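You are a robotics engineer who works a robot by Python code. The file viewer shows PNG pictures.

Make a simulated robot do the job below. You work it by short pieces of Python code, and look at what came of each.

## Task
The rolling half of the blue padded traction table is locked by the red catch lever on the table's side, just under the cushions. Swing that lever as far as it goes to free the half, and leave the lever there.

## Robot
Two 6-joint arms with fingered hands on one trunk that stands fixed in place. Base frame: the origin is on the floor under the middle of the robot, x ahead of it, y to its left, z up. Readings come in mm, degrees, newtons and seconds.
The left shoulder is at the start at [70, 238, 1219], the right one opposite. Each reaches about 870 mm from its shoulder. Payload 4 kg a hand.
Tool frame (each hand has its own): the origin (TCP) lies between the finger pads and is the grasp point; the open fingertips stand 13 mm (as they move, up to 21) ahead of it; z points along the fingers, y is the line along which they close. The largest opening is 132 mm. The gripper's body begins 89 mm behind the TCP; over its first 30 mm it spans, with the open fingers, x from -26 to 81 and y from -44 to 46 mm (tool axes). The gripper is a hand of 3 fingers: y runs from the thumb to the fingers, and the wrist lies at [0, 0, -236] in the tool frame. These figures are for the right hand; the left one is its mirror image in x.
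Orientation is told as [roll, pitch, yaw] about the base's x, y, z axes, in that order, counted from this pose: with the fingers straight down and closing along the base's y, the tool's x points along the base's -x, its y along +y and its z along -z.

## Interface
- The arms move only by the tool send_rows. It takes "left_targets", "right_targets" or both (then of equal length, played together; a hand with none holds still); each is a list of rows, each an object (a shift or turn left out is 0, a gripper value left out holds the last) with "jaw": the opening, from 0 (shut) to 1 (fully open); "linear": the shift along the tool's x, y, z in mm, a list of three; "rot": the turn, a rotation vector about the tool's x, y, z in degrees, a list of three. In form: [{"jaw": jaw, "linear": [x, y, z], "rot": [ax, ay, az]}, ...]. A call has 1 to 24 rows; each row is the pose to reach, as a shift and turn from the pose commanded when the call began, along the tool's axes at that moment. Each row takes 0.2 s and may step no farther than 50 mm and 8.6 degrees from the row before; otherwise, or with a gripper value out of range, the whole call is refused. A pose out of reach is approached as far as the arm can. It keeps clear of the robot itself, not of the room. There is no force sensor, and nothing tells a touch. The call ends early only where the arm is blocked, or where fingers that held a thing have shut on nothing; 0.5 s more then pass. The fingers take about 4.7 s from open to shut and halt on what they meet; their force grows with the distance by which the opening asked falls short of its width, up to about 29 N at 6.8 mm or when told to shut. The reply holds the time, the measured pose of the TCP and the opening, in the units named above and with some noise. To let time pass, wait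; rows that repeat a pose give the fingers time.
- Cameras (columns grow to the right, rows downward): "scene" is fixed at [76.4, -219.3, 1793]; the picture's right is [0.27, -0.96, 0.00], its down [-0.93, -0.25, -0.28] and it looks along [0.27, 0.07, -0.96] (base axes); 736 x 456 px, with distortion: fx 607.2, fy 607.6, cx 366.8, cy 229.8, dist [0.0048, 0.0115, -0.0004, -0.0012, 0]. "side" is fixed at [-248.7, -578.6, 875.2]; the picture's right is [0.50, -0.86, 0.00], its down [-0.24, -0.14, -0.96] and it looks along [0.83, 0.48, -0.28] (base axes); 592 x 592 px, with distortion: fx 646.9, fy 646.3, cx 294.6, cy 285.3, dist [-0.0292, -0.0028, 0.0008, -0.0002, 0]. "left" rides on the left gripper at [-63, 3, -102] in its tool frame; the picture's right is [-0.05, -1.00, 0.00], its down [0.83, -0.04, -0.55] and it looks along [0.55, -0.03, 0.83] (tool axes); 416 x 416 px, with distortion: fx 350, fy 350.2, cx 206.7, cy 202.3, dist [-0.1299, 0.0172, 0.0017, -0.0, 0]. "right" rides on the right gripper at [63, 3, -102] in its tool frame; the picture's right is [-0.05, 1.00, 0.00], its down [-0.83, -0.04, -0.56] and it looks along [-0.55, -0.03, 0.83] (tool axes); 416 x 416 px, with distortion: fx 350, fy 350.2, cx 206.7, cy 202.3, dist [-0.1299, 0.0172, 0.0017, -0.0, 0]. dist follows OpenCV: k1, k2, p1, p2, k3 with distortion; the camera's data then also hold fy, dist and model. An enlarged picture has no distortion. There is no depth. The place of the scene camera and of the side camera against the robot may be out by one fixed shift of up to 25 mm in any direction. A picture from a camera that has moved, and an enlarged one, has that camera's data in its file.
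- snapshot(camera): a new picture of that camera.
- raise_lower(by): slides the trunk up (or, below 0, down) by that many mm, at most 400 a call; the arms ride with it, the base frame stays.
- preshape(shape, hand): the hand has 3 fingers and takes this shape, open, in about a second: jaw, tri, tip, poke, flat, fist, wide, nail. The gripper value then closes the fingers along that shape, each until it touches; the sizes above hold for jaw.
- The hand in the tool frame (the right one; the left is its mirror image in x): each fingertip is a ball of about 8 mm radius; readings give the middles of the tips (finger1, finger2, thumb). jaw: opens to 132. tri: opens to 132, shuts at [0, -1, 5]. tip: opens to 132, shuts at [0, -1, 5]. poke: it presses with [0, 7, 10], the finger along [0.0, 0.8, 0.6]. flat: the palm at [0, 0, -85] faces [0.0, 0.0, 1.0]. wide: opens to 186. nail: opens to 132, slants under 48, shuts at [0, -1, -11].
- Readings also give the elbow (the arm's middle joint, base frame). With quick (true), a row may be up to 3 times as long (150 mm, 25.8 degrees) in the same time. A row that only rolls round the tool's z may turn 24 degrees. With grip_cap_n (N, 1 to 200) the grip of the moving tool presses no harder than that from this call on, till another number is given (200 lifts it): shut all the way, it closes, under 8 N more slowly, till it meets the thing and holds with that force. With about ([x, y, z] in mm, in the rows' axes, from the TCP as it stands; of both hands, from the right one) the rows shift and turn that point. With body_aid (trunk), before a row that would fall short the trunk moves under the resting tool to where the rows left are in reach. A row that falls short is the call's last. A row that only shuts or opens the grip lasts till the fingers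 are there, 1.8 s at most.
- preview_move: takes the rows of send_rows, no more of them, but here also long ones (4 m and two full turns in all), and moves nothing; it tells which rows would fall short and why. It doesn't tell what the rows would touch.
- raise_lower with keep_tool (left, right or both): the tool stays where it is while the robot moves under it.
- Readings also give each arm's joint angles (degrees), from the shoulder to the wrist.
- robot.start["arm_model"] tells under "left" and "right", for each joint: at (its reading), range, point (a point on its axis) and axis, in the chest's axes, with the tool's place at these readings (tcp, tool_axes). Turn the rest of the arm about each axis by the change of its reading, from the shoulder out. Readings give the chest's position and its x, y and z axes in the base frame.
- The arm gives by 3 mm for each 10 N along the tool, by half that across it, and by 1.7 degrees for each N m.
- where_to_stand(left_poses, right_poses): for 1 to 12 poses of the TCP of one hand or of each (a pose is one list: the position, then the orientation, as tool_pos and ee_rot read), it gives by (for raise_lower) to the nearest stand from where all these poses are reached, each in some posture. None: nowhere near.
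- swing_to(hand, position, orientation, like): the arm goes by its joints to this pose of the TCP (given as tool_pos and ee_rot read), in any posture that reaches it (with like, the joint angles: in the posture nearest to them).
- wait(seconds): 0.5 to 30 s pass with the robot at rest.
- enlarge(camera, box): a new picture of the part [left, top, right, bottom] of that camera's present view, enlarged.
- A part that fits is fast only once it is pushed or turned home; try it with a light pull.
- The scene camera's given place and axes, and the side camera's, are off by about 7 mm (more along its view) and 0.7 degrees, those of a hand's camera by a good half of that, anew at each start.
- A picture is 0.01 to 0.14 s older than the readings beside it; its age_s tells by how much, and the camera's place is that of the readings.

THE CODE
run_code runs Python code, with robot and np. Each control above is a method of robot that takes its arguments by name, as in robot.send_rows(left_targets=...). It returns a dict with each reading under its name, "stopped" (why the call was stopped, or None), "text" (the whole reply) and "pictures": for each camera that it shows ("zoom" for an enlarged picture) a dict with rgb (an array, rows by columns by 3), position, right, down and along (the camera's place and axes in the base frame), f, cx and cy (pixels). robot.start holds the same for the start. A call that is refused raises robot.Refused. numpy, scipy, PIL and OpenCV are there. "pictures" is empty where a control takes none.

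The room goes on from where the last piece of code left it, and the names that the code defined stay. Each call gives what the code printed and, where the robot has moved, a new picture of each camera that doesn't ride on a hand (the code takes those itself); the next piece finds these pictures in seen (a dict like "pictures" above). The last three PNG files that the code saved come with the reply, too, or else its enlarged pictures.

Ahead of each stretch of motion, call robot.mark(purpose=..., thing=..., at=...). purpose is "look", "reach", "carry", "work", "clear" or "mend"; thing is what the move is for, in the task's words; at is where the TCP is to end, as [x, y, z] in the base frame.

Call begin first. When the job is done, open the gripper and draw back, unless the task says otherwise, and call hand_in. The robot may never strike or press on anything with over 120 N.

Request:
begin()

```text
The code runs in /workdir/runs/start0.
clock: 0.0
left_tool_pos: [432.2, 236.7, 752.8]
left_ee_rot: [0.0, 0.1, 0.0]
left_gripper_width: 131.9
left_shape: jaw
left_fingertips: [[-11.2, 73.6, 5.1], [11.9, 74.1, 4.6], [0.0, -75.6, 4.2]]
left_joint angles: [4.8, 0.0, 0.0, 106.7, 0.0, -111.5, 90.0]
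left_elbow: [125.4, 235.7, 901.8]
right_tool_pos: [324.4, -482.5, 753.0]
right_ee_rot: [0.1, 0.0, 0.1]
right_gripper_width: 132.0
right_shape: jaw
right_fingertips: [[12.0, 73.4, 5.2], [-11.6, 74.1, 5.1], [-0.2, -75.3, 4.6]]
right_joint angles: [-35.2, 80.5, 0.0, 108.5, 68.9, -59.8, -68.8]
right_elbow: [64.4, -555.8, 1157.4]
trunk travel left (down, up): [-665.0, 275.0]
chest position: [0.6, -1.8, 1218.8]
chest axes: [[1.0, 0.0004, -0.0016], [-0.0004, 1.0, 0.0011], [0.0016, -0.0011, 1.0]]
at 0 s; pictures: scene, side
```

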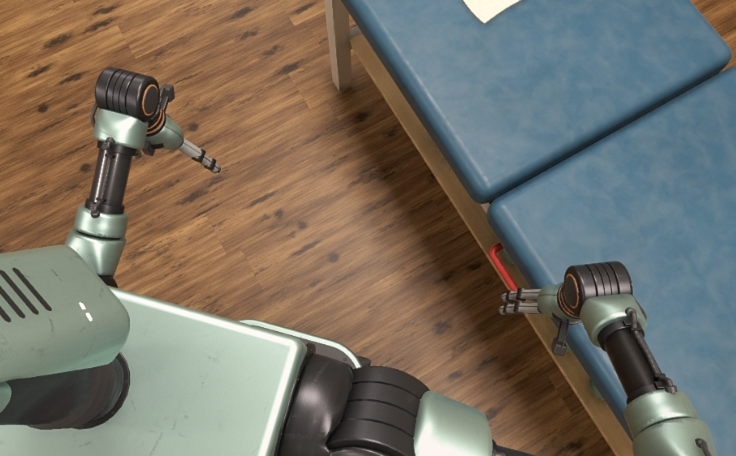

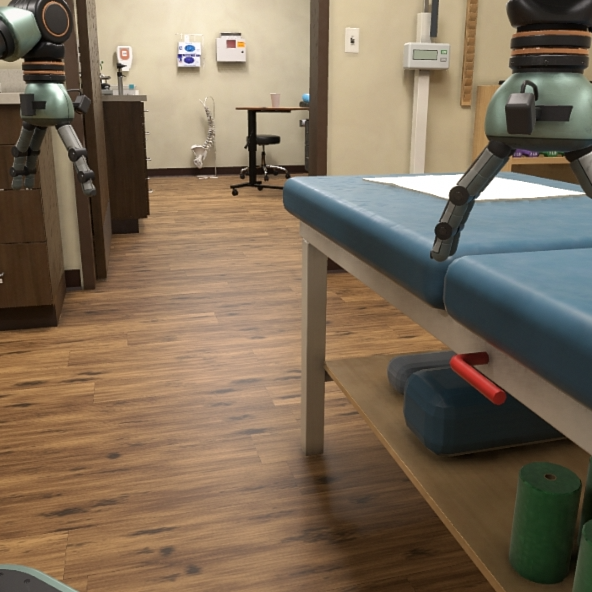

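```python
from PIL import Image
import json
print(robot.start.keys())
print(robot.start['arm_model'])
z1=robot.enlarge(camera='scene',box=[460,220,560,320])['pictures']['zoom']
z2=robot.enlarge(camera='side',box=[420,320,540,440])['pictures']['zoom']
r=robot.snapshot(camera='right')['pictures']['right']
Image.fromarray(z1['rgb']).save('z1.png');Image.fromarray(z2['rgb']).save('z2.png');Image.fromarray(r['rgb']).save('r.png')
for p in (z1,z2,r):
    print({k:(v if k!='rgb' else v.shape) for k,v in p.items()})
```

```text
dict_keys(['stopped', 'text', 'clock', 'left_tool_pos', 'left_ee_rot', 'left_gripper_width', 'left_shape', 'left_fingertips', 'left_joint angles', 'left_elbow', 'right_tool_pos', 'right_ee_rot', 'right_gripper_width', 'right_shape', 'right_fingertips', 'right_joint angles', 'right_elbow', 'trunk travel left (down, up)', 'chest position', 'chest axes', 'pictures', 'arm_model'])
{'left': {'at': [4.79, 0.03, 0.0, 106.69, 0.03, -111.45, 90.01], 'range': [[-66.0, 170.0], [-23.0, 147.0], [0.0, 0.0], [2.0, 144.0], [-164.0, 164.0], [-115.0, 115.0], [-172.0, 172.0]], 'point': [[68.1, 169.2, 0.4], [68.1, 239.0, 0.3], [76.3, 239.0, -95.5], [125.1, 238.8, -316.6], [230.0, 238.8, -307.3], [429.5, 238.9, -228.4], [429.6, 238.8, -283.4]], 'axis': [[0.0, -1.0, 0.0011], [0.9964, 0.0001, 0.085], [0.0, 0.0, 0.0], [0.0, -1.0, 0.0007], [-0.93, -0.0003, -0.3676], [-0.0001, -1.0, 0.0011], [-0.0021, 0.0011, 1.0]], 'slides': [False, False, False, False, False, False, False], 'tcp': [430.0, 238.6, -464.8], 'tool_axes': [[-1.0, 0.0, -0.0021], [0.0, 1.0, -0.0011], [0.0021, -0.0011, -1.0]]}, 'right': {'at': [-35.17, 80.5, 0.0, 108.55, 68.92, -59.78, -68.76], 'range': [[-66.0, 170.0], [-23.0, 147.0], [0.0, 0.0], [2.0, 144.0], [-164.0, 164.0], [-115.0, 115.0], [-172.0, 172.0]], 'point':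 [[68.1, -166.5, 0.7], [68.1, -236.3, 0.8], [59.0, -331.2, -12.1], [62.2, -552.5, -59.3], [148.6, -548.9, -119.3], [321.5, -481.7, -227.0], [321.6, -481.8, -282.0]], 'axis': [[0.0, -1.0, 0.0011], [-0.8184, 0.0006, 0.5747], [0.0, 0.0, 0.0], [0.5668, -0.1641, 0.8073], [0.806, 0.3132, -0.5022], [0.363, -0.9318, 0.0014], [0.0017, -0.0008, -1.0]], 'slides': [False, False, False, False, False, False, False], 'tcp': [321.9, -481.9, -463.4], 'tool_axes': [[-1.0, -0.0008, -0.0017], [-0.0008, 1.0, -0.0008], [0.0017, -0.0008, -1.0]]}}
{'position': array([  76.4, -219.3, 1793. ]), 'right': array([ 0.2656, -0.9641,  0.    ]), 'down': array([-0.9255, -0.2549, -0.28  ]), 'along': array([ 0.2699,  0.0743, -0.96  ]), 'f': 2760.5, 'cx': -283.5, 'cy': 44.5, 'age_s': 0.027, 'rgb': (454, 736, 3)}
{'position': array([-248.7, -578.6,  875.2]), 'right': array([ 0.5035, -0.864 ,  0.    ]), 'down': array([-0.2401, -0.1399, -0.9606]), 'along': array([ 0.8299,  0.4837, -0.2779]), 'f': 3156.1, 'cx': -612.8, 'cy': -168.4, 'age_s': 0.031, 'rgb': (592, 592, 3)}
{'position': array([ 262.4, -481.3,  855.8]), 'right': array([0.0515, 0.9987, 0.003 ]), 'down': array([ 0.831 , -0.0445,  0.5545]), 'along': array([ 0.5539, -0.0261, -0.8322]), 'f': 350.0, 'cx': 206.7, 'cy': 202.3, 'fy': 350.2, 'dist': array([-0.1299,  0.0172,  0.0017, -0.    ,  0.    ]), 'model': 'radial', 'age_s': 0.048, 'rgb': (416, 416, 3)}
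at 0 s; pictures: z1.png, z2.png, r.png
```

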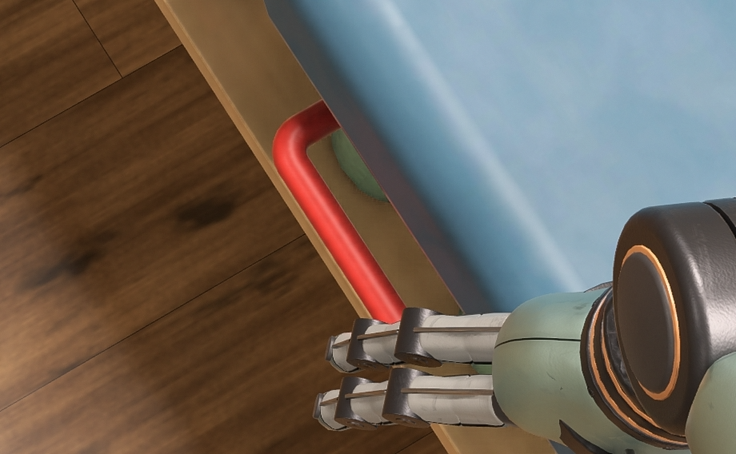

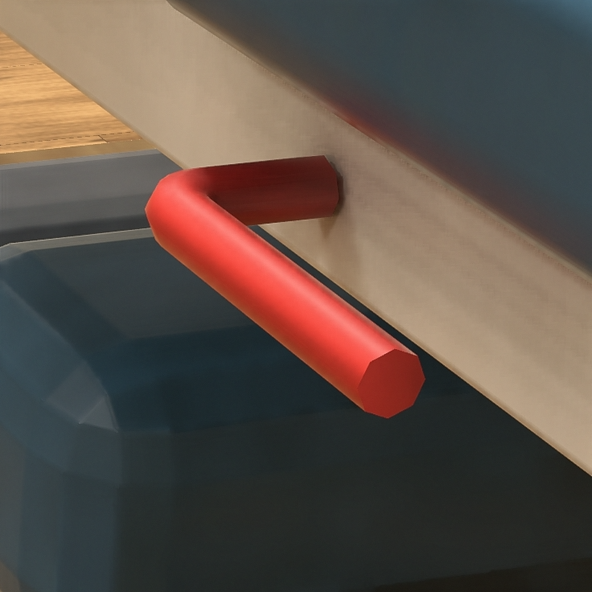

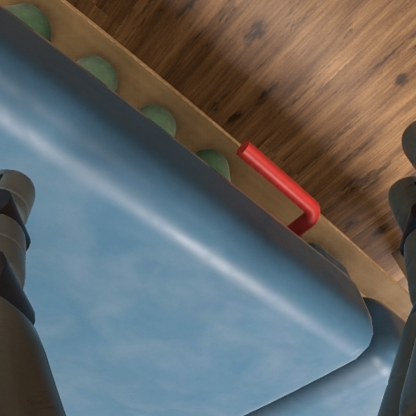

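```python
import cv2
def ray(p,u,v):
    f=p['f'];fy=p.get('fy',f)
    if 'dist' in p:
        K=np.array([[f,0,p['cx']],[0,fy,p['cy']],[0,0,1]])
        x,y=cv2.undistortPoints(np.array([[[u,v]]],float),K,np.array(p['dist'],float))[0,0]
    else: x,y=(u-p['cx'])/f,(v-p['cy'])/fy
    d=np.array(p['along'])+x*np.array(p['right'])+y*np.array(p['down'])
    return np.array(p['position'],float),d/np.linalg.norm(d)
def tri(rs):
    A=np.zeros((3,3));b=np.zeros(3)
    for o,d in rs:
        M=np.eye(3)-np.outer(d,d);A+=M;b+=M@o
    X=np.linalg.solve(A,b)
    return X,[round(float(np.linalg.norm(np.cross(X-o,d))),1) for o,d in rs]
def proj(p,X):
    d=np.array(X,float)-p['position'];c=np.array([d@p['right'],d@p['down'],d@p['along']])
    f=p['f'];fy=p.get('fy',f)
    if 'dist' in p:
        K=np.array([[f,0,p['cx']],[0,fy,p['cy']],[0,0,1]])
        return cv2.projectPoints(c[None],np.zeros(3),np.zeros(3),K,np.array(p['dist'],float))[0][0,0]
    return np.array([p['cx']+f*c[0]/c[2],p['cy']+fy*c[1]/c[2]])
z3=robot.enlarge(camera='right',box=[220,120,350,250])['pictures']['zoom']
z4=robot.enlarge(camera='side',box=[270,150,592,472])['pictures']['zoom']
l=robot.snapshot(camera='left')['pictures']['left']
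Image.fromarray(z3['rgb']).save('z3.png');Image.fromarray(z4['rgb']).save('z4.png');Image.fromarray(l['rgb']).save('l.png')
for p in (z3,z4):
    print({k:(v if k!='rgb' else v.shape) for k,v in p.items()})
```

```text
{'position': array([ 262.4, -481.3,  855.8]), 'right': array([0.0515, 0.9987, 0.003 ]), 'down': array([ 0.831 , -0.0445,  0.5545]), 'along': array([ 0.5539, -0.0261, -0.8322]), 'f': 1081.9, 'cx': -41.1, 'cy': 264.0, 'age_s': 0.048, 'rgb': (416, 416, 3)}
{'position': array([-248.7, -578.6,  875.2]), 'right': array([ 0.5035, -0.864 ,  0.    ]), 'down': array([-0.2401, -0.1399, -0.9606]), 'along': array([ 0.8299,  0.4837, -0.2779]), 'f': 1178.1, 'cx': 45.1, 'cy': 248.8, 'age_s': 0.031, 'rgb': (592, 592, 3)}
at 0 s; pictures: z3.png, z4.png, l.png
```

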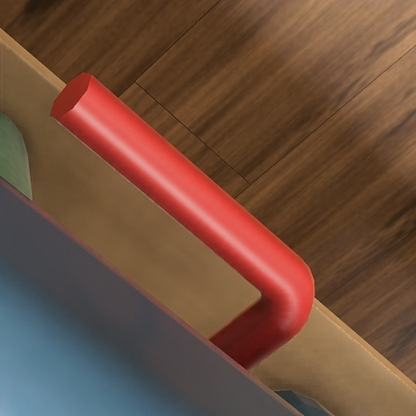

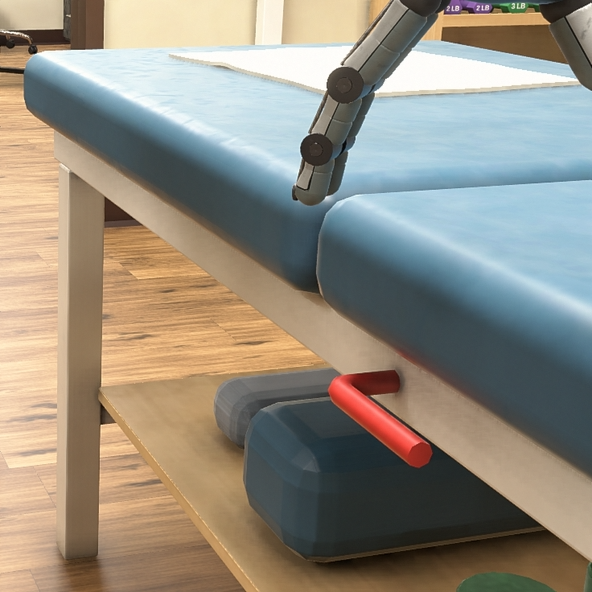

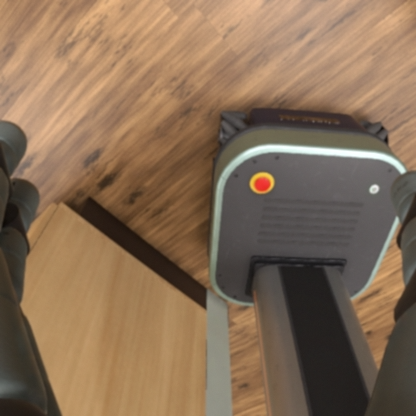

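```python
np.set_printoptions(precision=3,suppress=True)
tip=tri([ray(z2,392,383),ray(z3,71,95)]);print('tip',tip)
bend=tri([ray(z2,170,203),ray(z3,301,294),ray(z1,283,141)]);print('bend',bend)
print(tri([ray(z2,170,203),ray(z3,301,294)]),tri([ray(z2,170,203),ray(z1,283,141)]))
d=tip[0]-bend[0];print(d,np.linalg.norm(d),np.degrees(np.arctan2(d[1],d[0])))
def onz(p,u,v,z):
    o,d=ray(p,u,v);return o+d*(z-o[2])/d[2]
zz=bend[0][2]
print('root',onz(z2,333,185,zz),'bend',onz(z2,170,203,zz),'tip',onz(z2,392,383,zz))
print('r: bend',onz(z3,301,294,zz),'tip',onz(z3,71,95,zz),'stub',onz(z3,228,354,zz))
S=robot.start['pictures']['scene'];D=robot.start['pictures']['side']
for z in (620,640,680):
  a=onz(S,343,0,z);b=onz(S,476,200,z);c=onz(S,490,222,z);e=onz(S,627,428,z)
  print(z,a,b,c,e,np.degrees(np.arctan2(*(e-a)[[1,0]])))
  a=onz(r,50,42,z);b=onz(r,340,268,z);print('   ',a,b,np.degrees(np.arctan2(*(a-b)[[1,0]])))
# check the cameras against the fingertips
from scipy.spatial.transform import Rotation as Ro
R0=np.diag([-1.,1,-1])
def Rof(e): return Ro.from_euler('xyz',e,degrees=True).as_matrix()@R0
st=robot.start
for t in st['right_fingertips']:
    X=np.array(st['right_tool_pos'])+Rof(st['right_ee_rot'])@np.array(t)
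    print(X,proj(z1,X),proj(z4,X),proj(r,X))
```

```text
tip (array([ 394.486, -454.514,  572.943]), [0.8, 0.8])
bend (array([ 447.894, -386.893,  584.671]), [3.6, 9.4, 7.6])
(array([ 468.15 , -382.092,  572.846]), [0.8, 0.8]) (array([ 442.032, -387.232,  582.711]), [2.8, 2.8])
[-53.408 -67.621 -11.728] 86.96315394984086 -128.301932316179
root [ 470.271 -420.985  584.671] bend [ 439.853 -390.626  584.671] tip [ 369.38  -458.544  584.671]
r: bend [ 459.539 -385.441  584.671] tip [ 389.161 -456.407  584.671] stub [ 481.919 -405.828  584.671]
620 [912.72   66.496 620.   ] [ 526.471 -326.726  620.   ] [ 488.106 -364.199  620.   ] [ 167.898 -689.968  620.   ] -134.5557405091227
    [ 289.084 -583.681  620.   ] [ 501.003 -365.862  620.   ] -134.21346835016382
640 [898.461  61.623 640.   ] [ 518.797 -324.895  640.   ] [ 481.086 -361.729  640.   ] [ 166.337 -681.943  640.   ] -134.5557405091227
    [ 286.82  -574.997  640.   ] [ 480.766 -375.653  640.   ] -134.21346835016382
680 [869.942  51.877 680.   ] [ 503.449 -321.231  680.   ] [ 467.047 -356.788  680.   ] [ 163.217 -665.893  680.   ] -134.5557405091227
    [ 282.294 -557.63   680.   ] [ 440.29  -395.235  680.   ] -134.2134683501638
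[ 312.272 -409.112  747.928] [360.579 366.228] [319.993 175.751] [419.446 140.763]
[ 335.871 -408.371  748.029] [371.205 306.816] [332.882 166.698] [405.448 197.427]
[ 324.731 -557.791  748.269] [752.982 438.107] [657.044 206.62 ] [ 11.208 190.728]
at 0 s; pictures: none, as the robot has not moved
```

```python
from scipy.optimize import least_squares
am=robot.start['arm_model']['right']
def fk(q,dz=0):
    R=np.eye(3);t=np.zeros(3);pts=[]
    for i in range(7):
        p=np.array(am['point'][i]);a=np.array(am['axis'][i])
        pts.append(R@p+t)
        if np.linalg.norm(a)<.5: continue
        Ri=Ro.from_rotvec(a/np.linalg.norm(a)*np.radians(q[i]-am['at'][i])).as_matrix()
        t=t+R@(p-Ri@p);R=R@Ri
    c=np.array([0.6,-1.8,1218.8+dz])
    return R@np.array(am['tcp'])+t+c,R@np.array(am['tool_axes']).T,np.array(pts)+c
idx=[0,1,3,4,5,6]
lo=np.array(am['range'])[idx,0];hi=np.array(am['range'])[idx,1]
def ik(P,R,q0,dz=0):
    def full(x):
        q=np.zeros(7);q[idx]=x;return q
    def f(x):
        p,Rr,_=fk(full(x),dz)
        return np.r_[p-P,300*Ro.from_matrix(Rr@R.T).as_rotvec()]
    s=least_squares(f,np.clip(np.array(q0)[idx],lo+.01,hi-.01),bounds=(lo,hi))
    return full(s.x),np.linalg.norm(s.fun)
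def eul(R): return Ro.from_matrix(R@R0.T).as_euler('xyz',degrees=True)
ang=np.radians(-134.3)
u=np.array([np.cos(ang),np.sin(ang),0]);n=np.array([u[1],-u[0],0]);Z=np.array([0,0,1.])
B=np.array([467,-383,574.])
print(u,n,np.cross(n,u))
def Rn(th): # th>0: tip goes down
    return Ro.from_rotvec(-n*np.radians(th)).as_matrix()
print(Rn(90)@u)
from scipy.spatial.transform import Slerp
P0=np.array(st['right_tool_pos']);Rs=Rof(st['right_ee_rot'])
for sy in (1,-1):
  Rg=np.c_[np.cross(sy*Z,-n),sy*Z,-n]
  print('sy',sy,eul(Rg),np.degrees(Ro.from_matrix(Rg@Rs.T).magnitude()))
  G=B+70*u
  for dz in (-180,-260):
    q=st['right_joint angles']
    sl=Slerp([0,1],Ro.from_matrix([Rs,Rg]))
    P1=G+70*n-dz*Z
    for s in np.linspace(0,1,11):
        q,e=ik(P0+(P1-P0)*s,sl(s).as_matrix(),q)
        if round(s*10)%2==0: print('  in',round(s,1),q.round(),round(e,1),fk(q)[2][3].round(),fk(q)[2][5].round())
    qg,e=ik(G,Rg,q,dz)
    for ths in ((0,30,60,90,120),(-30,-60,-90)):
      q=qg
      for th in ths:
        q,e=ik(B+Rn(th)@(G-B),Rn(th)@Rg,q,dz);print(dz,th,q.round(),round(e,1),fk(q,dz)[2][3].round())
```

```text
[-0.698 -0.716  0.   ] [-0.716  0.698  0.   ] [0. 0. 1.]
[ 0.  0. -1.]
sy 1 [  90.     0.  -134.3] 148.16488505048946
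  in 0.0 [-32.  76.   0. 108.  67. -64. -71.] 0.0 [  54. -550. 1140.] [ 324. -483.  989.]
  in 0.2 [-53.  90.   0. 112.  45. -24. -20.] 30.1 [  87. -559. 1196.] [ 269. -470.  953.]
  in 0.4 [-66.  85.   0. 117. -40. -31.  73.] 12.2 [  55. -557. 1181.] [ 185. -442.  916.]
  in 0.6 [-52.  43.   0. 115. -61. -27.  73.] 0.0 [ -98. -458. 1054.] [ 145. -385.  864.]
  in 0.8 [ -42.   14.    0.  106. -100.  -32.  104.] 0.0 [-117. -317.  969.] [ 151. -303.  801.]
  in 1.0 [ -30.   -3.    0.   92. -119.  -51.  127.] 0.0 [ -66. -220.  928.] [ 199. -219.  754.]
-180 0 [ -22.    5.    0.   88. -109.  -49.  123.] 0.0 [ -25. -264.  733.]
-180 30 [ -18.    3.    0.   77. -115.  -51.  161.] 0.0 [  -0. -256.  726.]
-180 60 [ -16.   -0.    0.   82. -103.  -47.  172.] 51.0 [   9. -238.  723.]
-180 90 [-16.  -2.   0.  93. -80. -43. 172.] 112.0 [  12. -227.  723.]
-180 120 [-15.  -4.   0. 104. -59. -42. 172.] 164.3 [  14. -215.  723.]
-180 -30 [ -24.    4.    0.   96. -103.  -48.   85.] 0.0 [ -35. -261.  736.]
-180 -60 [ -23.    1.    0.  100. -102.  -46.   48.] 0.0 [ -28. -243.  733.]
-180 -90 [ -19.   -4.    0.   99. -104.  -45.   14.] 0.0 [  -8. -216.  728.]
  in 0.0 [-32.  76.   0. 108.  67. -64. -71.] 0.0 [  54. -550. 1140.] [ 324. -483.  989.]
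  in 0.2 [-51.  90.   0. 113.  48. -27. -22.] 41.7 [  88. -559. 1197.] [ 279. -465.  963.]
  in 0.4 [-66.  87.   0. 120. -36. -36.  71.] 37.0 [  68. -558. 1187.] [ 190. -425.  927.]
  in 0.6 [-62.  62.   0. 125. -56. -42.  81.] 0.0 [ -51. -520. 1121.] [ 145. -385.  912.]
  in 0.8 [-48.  20.   0. 120. -82. -36.  88.] 0.0 [-134. -348.  995.] [ 151. -303.  865.]
  in 1.0 [ -37.   -5.    0.  111. -110.  -45.  112.] 0.0 [ -98. -212.  945.] [ 199. -219.  834.]
-260 0 [-28.   7.   0. 107. -95. -47. 105.] 0.0 [ -55. -275.  665.]
-260 30 [ -25.    4.    0.   98. -102.  -47.  143.] 0.0 [ -38. -262.  657.]
-260 60 [ -21.    1.    0.   93. -104.  -47.  172.] 11.2 [ -15. -241.  649.]
-260 90 [-18.  -3.   0. 102. -84. -43. 172.] 72.5 [  -2. -220.  646.]
-260 120 [-17.  -8.   0. 112. -64. -43. 172.] 124.5 [   7. -195.  647.]
-260 -30 [-28.   6.   0. 114. -89. -47.  67.] 0.0 [ -56. -272.  665.]
-260 -60 [-26.   1.   0. 117. -88. -45.  28.] 0.0 [ -43. -246.  658.]
-260 -90 [-21.  -6.   0. 115. -91. -42.  -6.] 0.0 [ -19. -208.  651.]
sy -1 [-90.    0.   45.7] 98.72264931212894
  in 0.0 [-32.  76.   0. 108.  67. -64. -71.] 0.0 [  54. -550. 1140.] [ 324. -483.  989.]
  in 0.2 [-28.  57.   0. 120.  30. -80. -69.] 0.0 [  12. -506. 1051.] [ 300. -396.  978.]
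  in 0.4 [-28.  29.   0. 124. -10. -83. -87.] 0.0 [ -37. -395.  959.] [ 271. -321.  943.]
  in 0.6 [-32.   8.   0. 119. -45. -64. -96.] 0.0 [ -72. -282.  933.] [ 241. -264.  890.]
  in 0.8 [-33.  -2.   0. 108. -82. -48. -79.] 0.0 [ -81. -227.  935.] [ 216. -230.  824.]
  in 1.0 [ -30.   -3.    0.   92. -119.  -51.  -53.] 0.0 [ -66. -220.  928.] [ 199. -219.  754.]
-180 0 [ -22.    5.    0.   88. -109.  -49.  -57.] 0.0 [ -25. -264.  733.]
-180 30 [ -18.    3.    0.   77. -115.  -51.  -19.] 0.0 [  -0. -256.  726.]
-180 60 [ -12.    1.    0.   67. -120.  -54.   15.] 0.0 [  33. -241.  720.]
-180 90 [  -6.   -2.    0.   59. -123.  -56.   47.] 0.0 [  64. -225.  718.]
-180 120 [  -3.   -5.    0.   58. -124.  -57.   74.] 0.0 [  82. -210.  719.]
-180 -30 [ -24.    4.    0.   96. -103.  -48.  -95.] 0.0 [ -35. -261.  736.]
-180 -60 [ -23.    1.    0.  100. -102.  -46. -132.] 0.0 [ -28. -243.  733.]
-180 -90 [ -19.   -4.    0.   99. -104.  -45. -166.] 0.0 [  -8. -216.  728.]
  in 0.0 [-32.  76.   0. 108.  67. -64. -71.] 0.0 [  54. -550. 1140.] [ 324. -483.  989.]
  in 0.2 [-30.  63.   0. 122.  33. -79. -65.] 0.0 [  22. -523. 1077.] [ 300. -396.  994.]
  in 0.4 [-28.  35.   0. 129.  -6. -88. -85.] 0.0 [ -30. -422.  974.] [ 271. -321.  975.]
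  in 0.6 [ -32.   10.    0.  128.  -41.  -71. -101.] 0.0 [ -74. -294.  937.] [ 241. -264.  938.]
  in 0.8 [-36.  -3.   0. 122. -73. -50. -93.] 0.0 [ -96. -223.  943.] [ 216. -230.  888.]
  in 1.0 [ -37.   -5.    0.  112. -110.  -45.  -68.] 0.0 [ -98. -212.  945.] [ 199. -219.  834.]
-260 0 [-28.   7.   0. 107. -95. -47. -75.] 0.0 [ -55. -275.  665.]
-260 30 [ -25.    4.    0.   98. -102.  -47.  -37.] 0.0 [ -39. -262.  657.]
-260 60 [ -20.    1.    0.   90. -108.  -48.   -3.] 0.0 [ -13. -243.  648.]
-260 90 [ -15.   -3.    0.   85. -113.  -48.   28.] 0.0 [  13. -221.  643.]
-260 120 [ -12.   -7.    0.   83. -114.  -48.   55.] 0.0 [  33. -201.  642.]
-260 -30 [ -28.    6.    0.  114.  -89.  -47. -113.] 0.0 [ -56. -272.  665.]
-260 -60 [ -26.    1.    0.  117.  -88.  -45. -152.] 0.0 [ -43. -246.  658.]
-260 -90 [ -22.   -5.    0.  111. -102.  -42. -172.] 26.4 [ -22. -210.  652.]
at 0 s; pictures: none, as the robot has not moved
```

```python
def rows_for(Pc,Rc,poses,jaws=None):
    out=[]
    for i,(P,R) in enumerate(poses):
        d={'linear':[float(x) for x in Rc.T@(P-Pc)],'rot':[float(x) for x in Ro.from_matrix(Rc.T@R).as_rotvec(degrees=True)]}
        if jaws is not None and jaws[i] is not None: d['jaw']=float(jaws[i])
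        out.append(d)
    return out
def ease(N):
    t=np.arange(1,N+1)/N
    return 0.5*t+0.5*(3*t*t-2*t**3)
def line(Pa,Ra,Pb,Rb,N):
    sl=Slerp([0,1],Ro.from_matrix([Ra,Rb]))
    return [(Pa+(Pb-Pa)*s,sl(min(s,1)).as_matrix()) for s in ease(N)]
Rg=np.c_[np.cross(-Z,-n),-Z,-n]
G=B+70*u
P1=G+70*n+190*Z
N=16
rows=rows_for(P0,Rs,line(P0,Rs,P1,Rg,N),np.linspace(1,0.32,N+1)[1:])
print(P1,robot.preview_move(right_targets=rows)['text'])
ps=[list(map(float,np.r_[B+Rn(t)@(G-B),eul(Rn(t)@Rg)])) for t in (-60,0,45,89)]
print(robot.where_to_stand(right_poses=ps)['text'])
# cushion corner
print(tri([ray(z4,330,205),ray(S,490,207)]))
```

```text
[ 368.012 -384.209  764.   ] every row is in reach
right fingertips at the last pose, as now bent (base frame): [[362.0, -397.0, 691.0], [379.0, -380.0, 691.0], [370.0, -387.0, 840.0]]
by: -300.0
(array([ 497.082, -355.313,  685.336]), [5.9, 5.9])
at 0 s; pictures: scene, side
```

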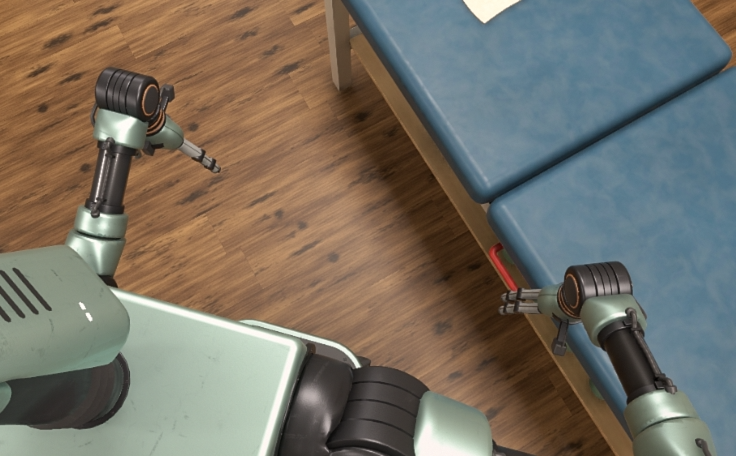

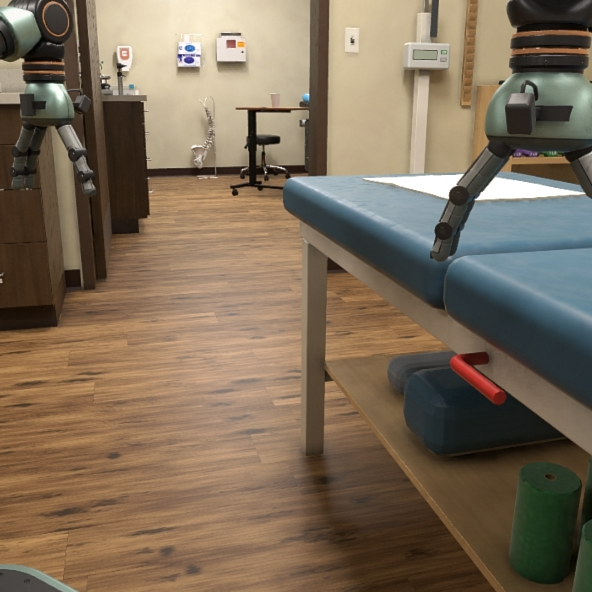

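```python
for t in (-80,-60,-30,0,30,45,60,75,89):
    p=[list(map(float,np.r_[B+Rn(t)@(G-B),eul(Rn(t)@Rg)]))]
    res=[robot.where_to_stand(right_poses=p)['text']]
    for up in (190,220,250):
        p2=[list(p[0])];p2[0][2]+=up
        res.append(robot.where_to_stand(right_poses=p2)['text'])
    print(t,res)
for up in (190,230):
  for sg in (1,-1):
    poses=line(P0,Rs,G+70*n+up*Z,Rg,6)+[(B+Rn(sg*t)@(G-B)+up*Z,Rn(sg*t)@Rg) for t in range(0,101,10)]
    print(up,sg,robot.preview_move(right_targets=rows_for(P0,Rs,poses))['text'])
```

```text
-80 ['by: -200.0', 'by: 0.0', 'by: 0.0', 'by: 0.0']
-60 ['by: -200.0', 'by: 0.0', 'by: 0.0', 'by: 0.0']
-30 ['by: -200.0', 'by: 0.0', 'by: 0.0', 'by: 0.0']
0 ['by: -200.0', 'by: 0.0', 'by: 0.0', 'by: 0.0']
30 ['by: -200.0', 'by: -100.0', 'by: 0.0', 'by: 0.0']
45 ['by: -300.0', 'by: -100.0', 'by: 0.0', 'by: 0.0']
60 ['by: -300.0', 'by: -100.0', 'by: -100.0', 'by: 0.0']
75 ['by: -300.0', 'by: -100.0', 'by: -100.0', 'by: 0.0']
89 ['by: -300.0', 'by: -100.0', 'by: -100.0', 'by: -100.0']
190 1 every row is in reach
right fingertips at the last pose, as now bent (base frame): [[530.0, -325.0, 697.0], [528.0, -328.0, 721.0], [426.0, -431.0, 684.0]]
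190 -1 right hand would fall short: row 17 (row 17: joint 6 at its end (1 is at the shoulder); short by 6.0 mm and 5.0 degrees; another posture of the arm reaches the last pose; with body_aid the robot looks for a place from which the rows are in reach)
right fingertips at the last pose, as now bent (base frame): [[429.0, -429.0, 859.0], [426.0, -432.0, 835.0], [529.0, -325.0, 821.0]]
230 1 every row is in reach
right fingertips at the last pose, as now bent (base frame): [[530.0, -325.0, 737.0], [528.0, -328.0, 761.0], [426.0, -431.0, 724.0]]
230 -1 right hand would fall short: row 16, 17 (row 16: joint 6 at its end (1 is at the shoulder); short by 6.0 mm and 5.0 degrees; another posture of the arm reaches the last pose; with body_aid the robot looks for a place from which the rows are in reach)
right fingertips at the last pose, as now bent (base frame): [[429.0, -429.0, 899.0], [426.0, -432.0, 875.0], [529.0, -325.0, 861.0]]
at 0 s; pictures: scene, side
```

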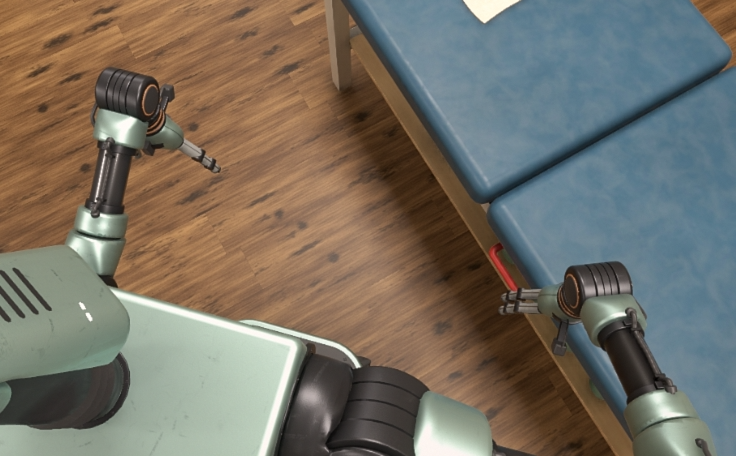

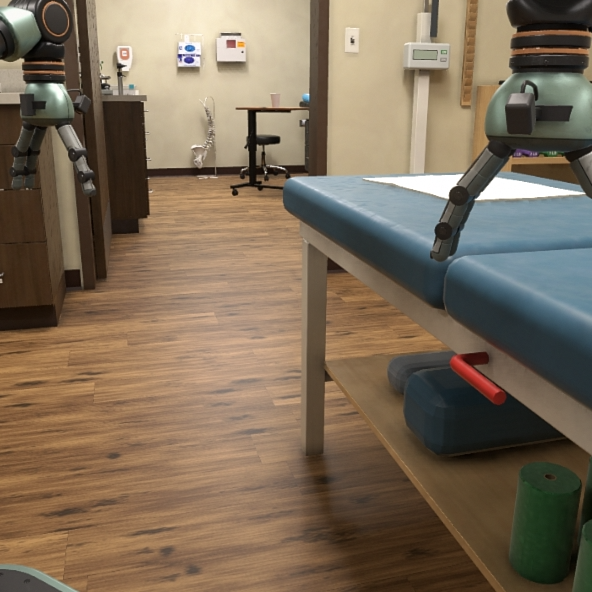

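```python
P1=G+70*n+200*Z
robot.mark(purpose='reach',thing='red catch lever',at=[float(x) for x in G])
N=16
res=robot.send_rows(right_targets=rows_for(P0,Rs,line(P0,Rs,P1,Rg,N),np.linspace(1,0.32,N+1)[1:]))
print(res['text'])
if res['stopped'] is None and np.linalg.norm(np.array(res['right_tool_pos'])-P1)<8:
    res=robot.raise_lower(by=-200);print(res['text'])
r2=robot.snapshot(camera='right')['pictures']['right']
Image.fromarray(r2['rgb']).resize((832,832),Image.LANCZOS).save('r.png')
print(proj(r2,B),proj(r2,B+103*u))
```

```text
clock: 4.3
left_tool_pos: [431.9, 237.4, 752.0]
left_ee_rot: [0.0, 0.1, 0.0]
left_gripper_width: 131.9
left_shape: jaw
left_fingertips: [[-11.2, 73.6, 5.1], [11.9, 74.1, 4.6], [0.0, -75.6, 4.2]]
left_joint angles: [4.9, 0.0, 0.0, 106.5, -0.1, -111.4, 90.0]
left_elbow: [126.6, 235.6, 903.4]
right_tool_pos: [366.3, -385.7, 775.1]
right_ee_rot: [-90.0, 0.1, 45.4]
right_gripper_width: 42.1
right_shape: jaw
right_fingertips: [[11.6, 28.3, 5.6], [-12.3, 28.5, 4.9], [-0.3, -29.9, 4.4]]
right_joint angles: [-32.7, -3.6, 0.0, 98.3, -116.4, -49.1, -56.9]
right_elbow: [-80.3, -221.9, 934.3]
right joints allow a turn about the tool's z of: [230.0, -110.0]
trunk travel left (down, up): [-665.0, 275.0]
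chest position: [1.1, -0.5, 1218.4]
chest axes: [[1.0, 0.0, -0.0011], [0.0, 1.0, 0.0], [0.0011, 0.0, 1.0]]
clock: 7.3
left_tool_pos: [432.1, 238.2, 553.2]
left_ee_rot: [0.0, 0.1, 0.0]
left_gripper_width: 131.9
left_shape: jaw
left_fingertips: [[-11.2, 73.6, 5.1], [11.9, 74.1, 4.6], [0.0, -75.6, 4.2]]
left_joint angles: [4.9, 0.0, 0.0, 106.6, 0.0, -111.5, 90.0]
left_elbow: [126.3, 237.2, 702.8]
right_tool_pos: [365.0, -385.2, 577.7]
right_ee_rot: [-90.0, 0.1, 45.4]
right_gripper_width: 42.5
right_shape: jaw
right_fingertips: [[11.6, 28.3, 5.6], [-12.3, 28.5, 4.9], [-0.3, -29.9, 4.4]]
right_joint angles: [-32.9, -3.6, 0.0, 98.6, -116.3, -49.0, -57.0]
right_elbow: [-79.0, -218.0, 733.0]
trunk travel left (down, up): [-465.0, 475.0]
chest position: [1.4, -0.0, 1018.4]
chest axes: [[1.0, 0.0, -0.0009], [0.0, 1.0, 0.0], [0.0009, 0.0, 1.0]]
[217.988 229.963] [210.409  57.438]
at 7 s; pictures: scene, side, r.png
```

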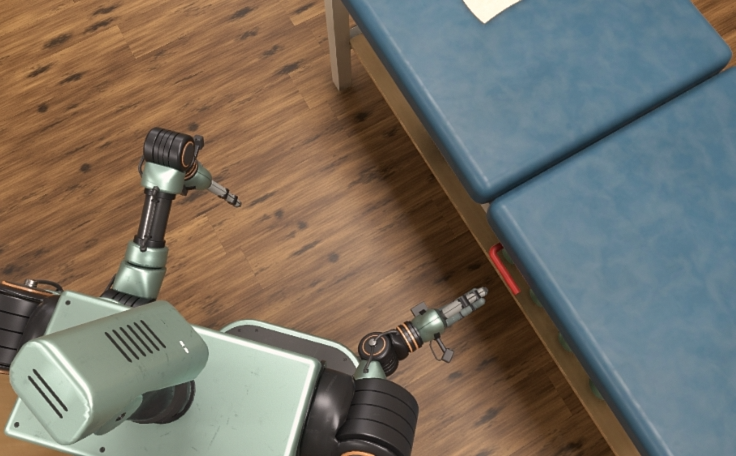

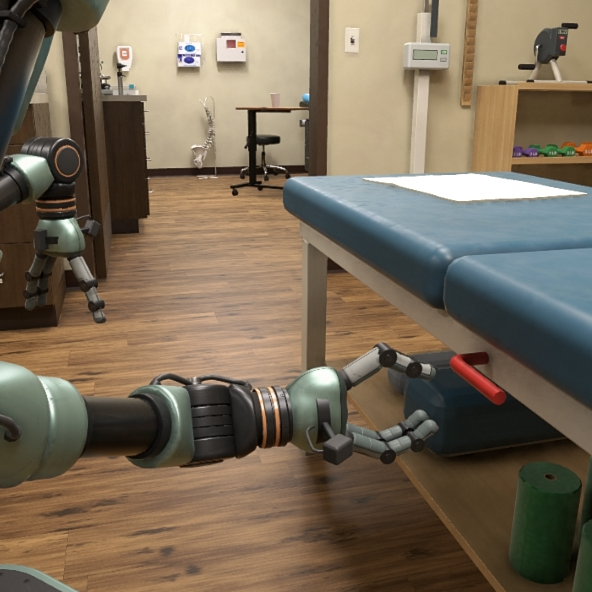

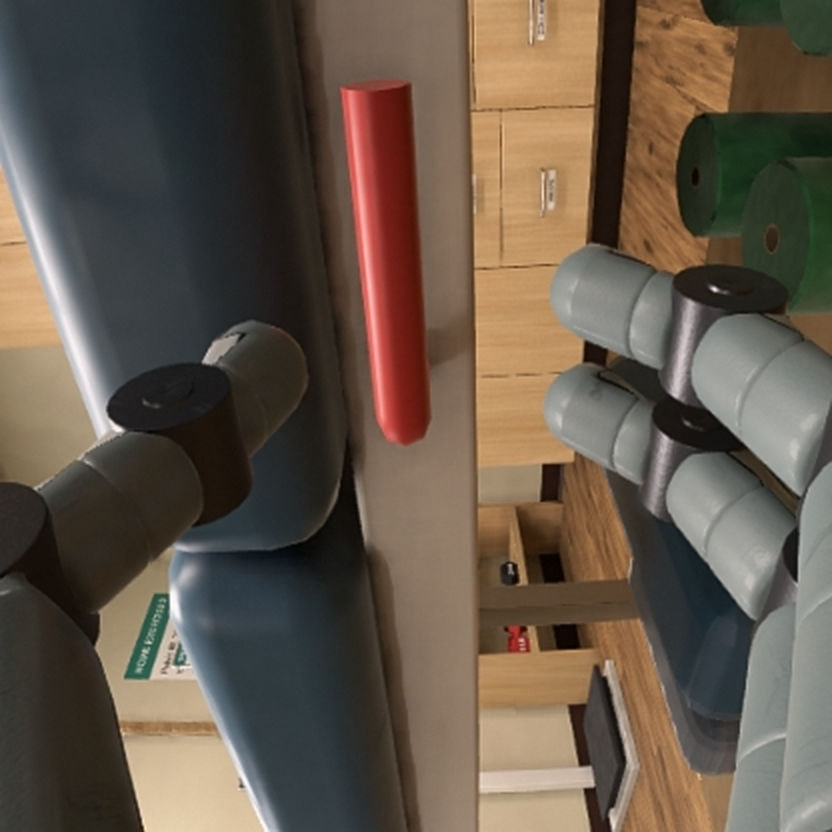

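```python
z5=robot.enlarge(camera='right',box=[100,30,300,230])['pictures']['zoom']
z6=robot.enlarge(camera='side',box=[390,320,530,460])['pictures']['zoom']
z7=robot.enlarge(camera='scene',box=[450,230,550,320])['pictures']['zoom']
Image.fromarray(z5['rgb']).resize((832,832),Image.LANCZOS).save('z5.png');Image.fromarray(z6['rgb']).save('z6.png');Image.fromarray(z7['rgb']).save('z7.png')
tip=tri([ray(r2,188,42.5),ray(z3,71,95)]);print('tip',tip)
bend=tri([ray(r2,201,211),ray(z3,301,294)]);print('bend',bend)
for t in res['right_fingertips']:
    X=np.array(res['right_tool_pos'])+Rof(res['right_ee_rot'])@np.array(t)
    print(X,proj(z6,X),proj(z7,X),proj(r2,X)*2)
```

```text
tip (array([ 387.781, -458.053,  584.547]), [2.1, 2.1])
bend (array([ 457.197, -390.017,  585.436]), [4.1, 4.1])
[ 360.808 -397.427  549.42 ] [195.456 414.611] [297.965 316.911] [576.701 297.733]
[ 377.09  -379.918  549.179] [150.261 373.621] [264.636 268.137] [569.224 417.048]
[ 368.38  -388.039  607.599] [182.982 183.362] [306.641 265.48 ] [244.092 377.976]
at 7 s; pictures: z5.png, z6.png, z7.png
```

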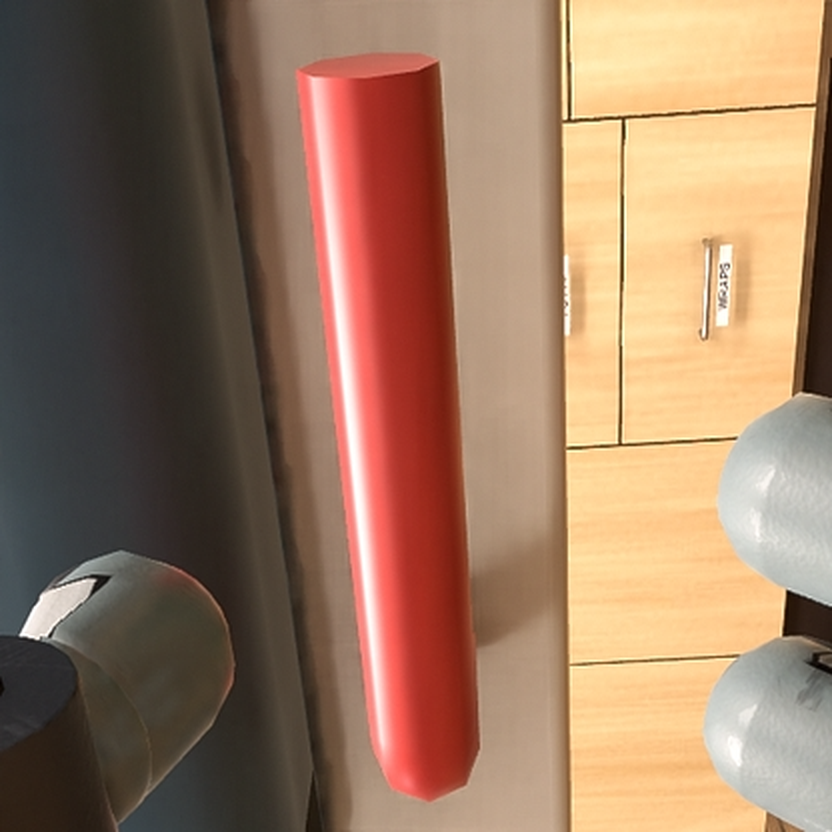

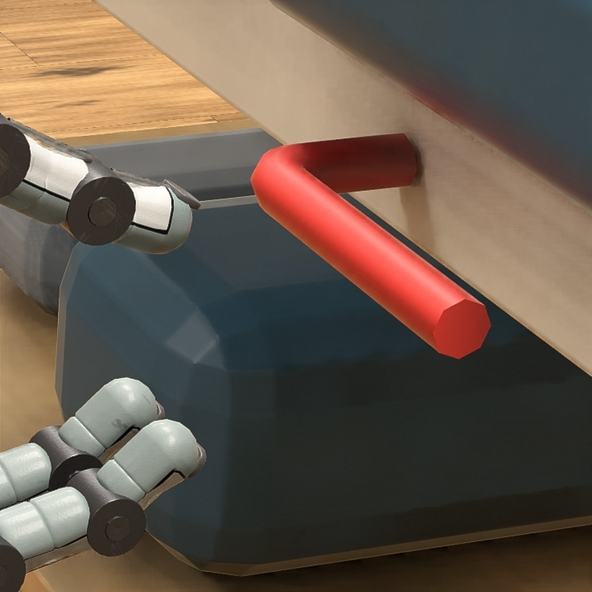

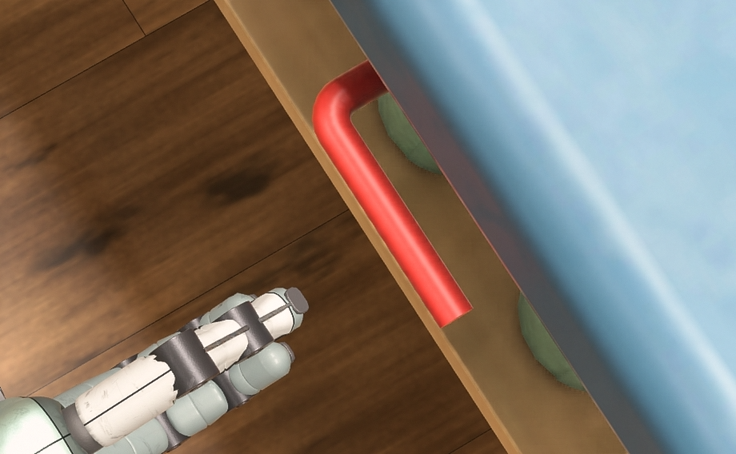

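```python
def tips(res): return [np.array(res['right_tool_pos'])+Rof(res['right_ee_rot'])@np.array(t) for t in res['right_fingertips']]
T0=tips(st);T1=tips(res)
def adj(p,c):
    M=np.c_[p['right'],p['down'],p['along']]
    M2=M@Ro.from_rotvec(np.radians(c[3:])).as_matrix()
    q=dict(p);q['position']=p['position']+M@c[:3];q['right'],q['down'],q['along']=M2.T
    return q
def unpack(x):
    Bx=x[:3];a=np.radians(x[3]);ux=np.array([np.cos(a),np.sin(a),0]);nx=np.array([ux[1],-ux[0],0])
    return Bx,ux,nx,Bx+x[4]*ux,Bx-x[5]*nx,x[6:12],x[12:18],x[18:24]
def f(x):
    Bx,ux,nx,Tx,Rx,cs,cd,ch=unpack(x)
    obs=[(z7,cs,Tx,(457,318),2),(z7,cs,Bx,(324,110.5),2),(z7,cs,T1[2],(283,310),3),(z7,cs,T1[0],(272,361),3),(z1,cs,T0[0],(333,410),5),(z1,cs,T0[1],(345,352),5),
     (z6,cd,Tx,(462,328),2),(z6,cd,Bx,(272,174),5),(z6,cd,Rx,(408,159),4),(z6,cd,T1[2],(163,224),5),(z6,cd,T1[0],(167,450),5),(z6,cd,T1[1],(127,408),5),(z4,cd,T0[0],(311,189),4),
     (z3,ch,Tx,(71,95),4),(z3,ch,Bx,(301,294),6),(r2,ch,Tx,(188,42.5),2),(r2,ch,Bx,(201,213),4),
     (r2,ch,T1[0],(298.5,145.5),2),(r2,ch,T1[1],(293.5,203.5),2),(r2,ch,T1[2],(130,185),3)]
    e=[(proj(adj(p,c),X)-np.array(uv))/s for p,c,X,uv,s in obs]
    return np.r_[np.concatenate(e),cs[:3]/14,cs[3:]/.5,cd[:3]/14,cd[3:]/.5,ch[:3]/2.5,ch[3:]/.3,(x[3]+134.4)/.4]
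s=least_squares(f,np.r_[460,-388,586,-134.3,100,43,np.zeros(18)])
print(s.x,s.fun.round(1));print(np.sqrt(np.diag(np.linalg.inv(s.jac.T@s.jac)))[:6])
B,u,n,Tp,Rt,cs,cd,ch=unpack(s.x)
# cushion's side and bottom edge relative to the lever
def rel(X): d=X-B;return np.array([d@u,d@n,d[2]])
for z in (610,620,640,670):
    print(z,rel(onz(adj(z3,ch),120,272,z)),rel(onz(adj(z7,cs),478,227,z)))
for nn in (-10,-20,-30,-43):
    out=[]
    for uv in ((155,100),(235,100)):
        o,d=ray(adj(r2,ch),*uv);out.append(rel(o+d*((nn-(o-B)@n)/(d@n))))
    print(nn,out)
print(rel(np.array(res['right_tool_pos'])))
```

```text
[ 458.29  -389.827  587.222 -134.681   98.089   43.812    6.757  -11.396
   -1.832    0.256    0.119   -0.246    5.87    -8.018    2.252   -0.019
    0.001   -0.359   -2.975    1.388    0.715   -0.011   -0.038   -0.035] [ 0.3 -0.2 -0.2  0.2 -0.7  0.1  0.3 -0.2  0.3  0.1  0.1 -0.2  0.5 -0.3
 -0.8  0.3  0.   0.4 -0.8 -1.   0.7  0.2 -0.2  0.1 -0.4  1.   0.3 -0.1
 -0.1 -0.4 -0.   0.2 -0.1  0.7 -0.3 -0.5 -0.1  0.6  0.  -0.1  0.5 -0.8
 -0.1  0.5  0.2 -0.5  0.4 -0.6  0.2 -0.   0.  -0.7 -1.2  0.6  0.3 -0.
 -0.1 -0.1 -0.7]
[1.216 0.801 0.767 0.332 1.087 1.705]
610 [ 59.618 -22.742  22.778] [ 72.747 -20.071  22.778]
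620 [ 65.487 -18.897  32.778] [ 73.327 -16.7    32.778]
640 [ 77.224 -11.208  52.778] [74.486 -9.958 52.778]
670 [94.831  0.327 82.778] [76.225  0.155 82.778]
-10 [array([ 68.919, -10.   ,  20.068]), array([ 66.627, -10.   , -21.915])]
-20 [array([ 65.889, -20.   ,  21.715]), array([ 63.471, -20.   , -22.593])]
-30 [array([ 62.859, -30.   ,  23.361]), array([ 60.314, -30.   , -23.271])]
-43 [array([ 58.921, -43.   ,  25.502]), array([ 56.21 , -43.   , -24.153])]
[62.307 69.586 -9.522]
at 7 s; pictures: none, as the robot has not moved
```

```python
Pc=np.array(res['right_tool_pos']);Rc=Rof(res['right_ee_rot'])
Rg=np.c_[np.cross(-Z,-n),-Z,-n]
G=B+72*u+2.5*n
robot.mark(purpose='reach',thing='red catch lever',at=[float(x) for x in G])
N=8
poses=[]
d=G-Pc;dn=(d@n)*n;dl=d-dn
for (P,R),s_ in zip(line(Pc,Rc,G,Rg,N),ease(N)):
    poses.append((Pc+dn*s_+dl*min(1,s_/0.65),R))
res=robot.send_rows(right_targets=rows_for(Pc,Rc,poses,np.linspace(.32,.22,N+1)[1:]),grip_cap_n=20)
print(res['text']);print(rel(np.array(res['right_tool_pos'])))
def look():
    global rr,zs,zt
    rr=robot.snapshot(camera='right')['pictures']['right']
    zs=robot.enlarge(camera='side',box=[370,300,540,470])['pictures']['zoom']
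    zt=robot.enlarge(camera='scene',box=[450,230,550,320])['pictures']['zoom']
    Image.fromarray(rr['rgb']).resize((832,832),Image.LANCZOS).save('r.png');Image.fromarray(zs['rgb']).save('zs.png');Image.fromarray(zt['rgb']).save('zt.png')
look()
```

```text
clock: 9.3
left_tool_pos: [431.1, 238.3, 554.1]
left_ee_rot: [0.0, 0.1, 0.0]
left_gripper_width: 131.9
left_shape: jaw
left_fingertips: [[-11.2, 73.6, 5.1], [11.9, 74.1, 4.6], [0.0, -75.6, 4.2]]
left_joint angles: [4.8, 0.0, 0.0, 106.5, 0.0, -111.4, 90.0]
left_elbow: [126.3, 237.2, 702.8]
right_tool_pos: [406.5, -438.3, 586.7]
right_ee_rot: [-90.0, 0.1, 45.4]
right_gripper_width: 28.2
right_shape: jaw
right_fingertips: [[11.7, 22.4, 5.0], [-12.2, 21.4, 4.6], [-0.7, -23.0, 3.9]]
right_joint angles: [-27.2, 6.4, 0.0, 97.3, -102.4, -48.7, -63.1]
right_elbow: [-46.9, -274.5, 720.9]
right joints allow a turn about the tool's z of: [230.0, -110.0]
trunk travel left (down, up): [-465.0, 475.0]
chest position: [1.6, -0.2, 1018.4]
chest axes: [[1.0, 0.0, -0.0012], [0.0, 1.0, 0.0002], [0.0012, -0.0002, 1.0]]
[70.882  2.74  -0.522]
at 9 s; pictures: scene, side, r.png, zs.png, zt.png
```

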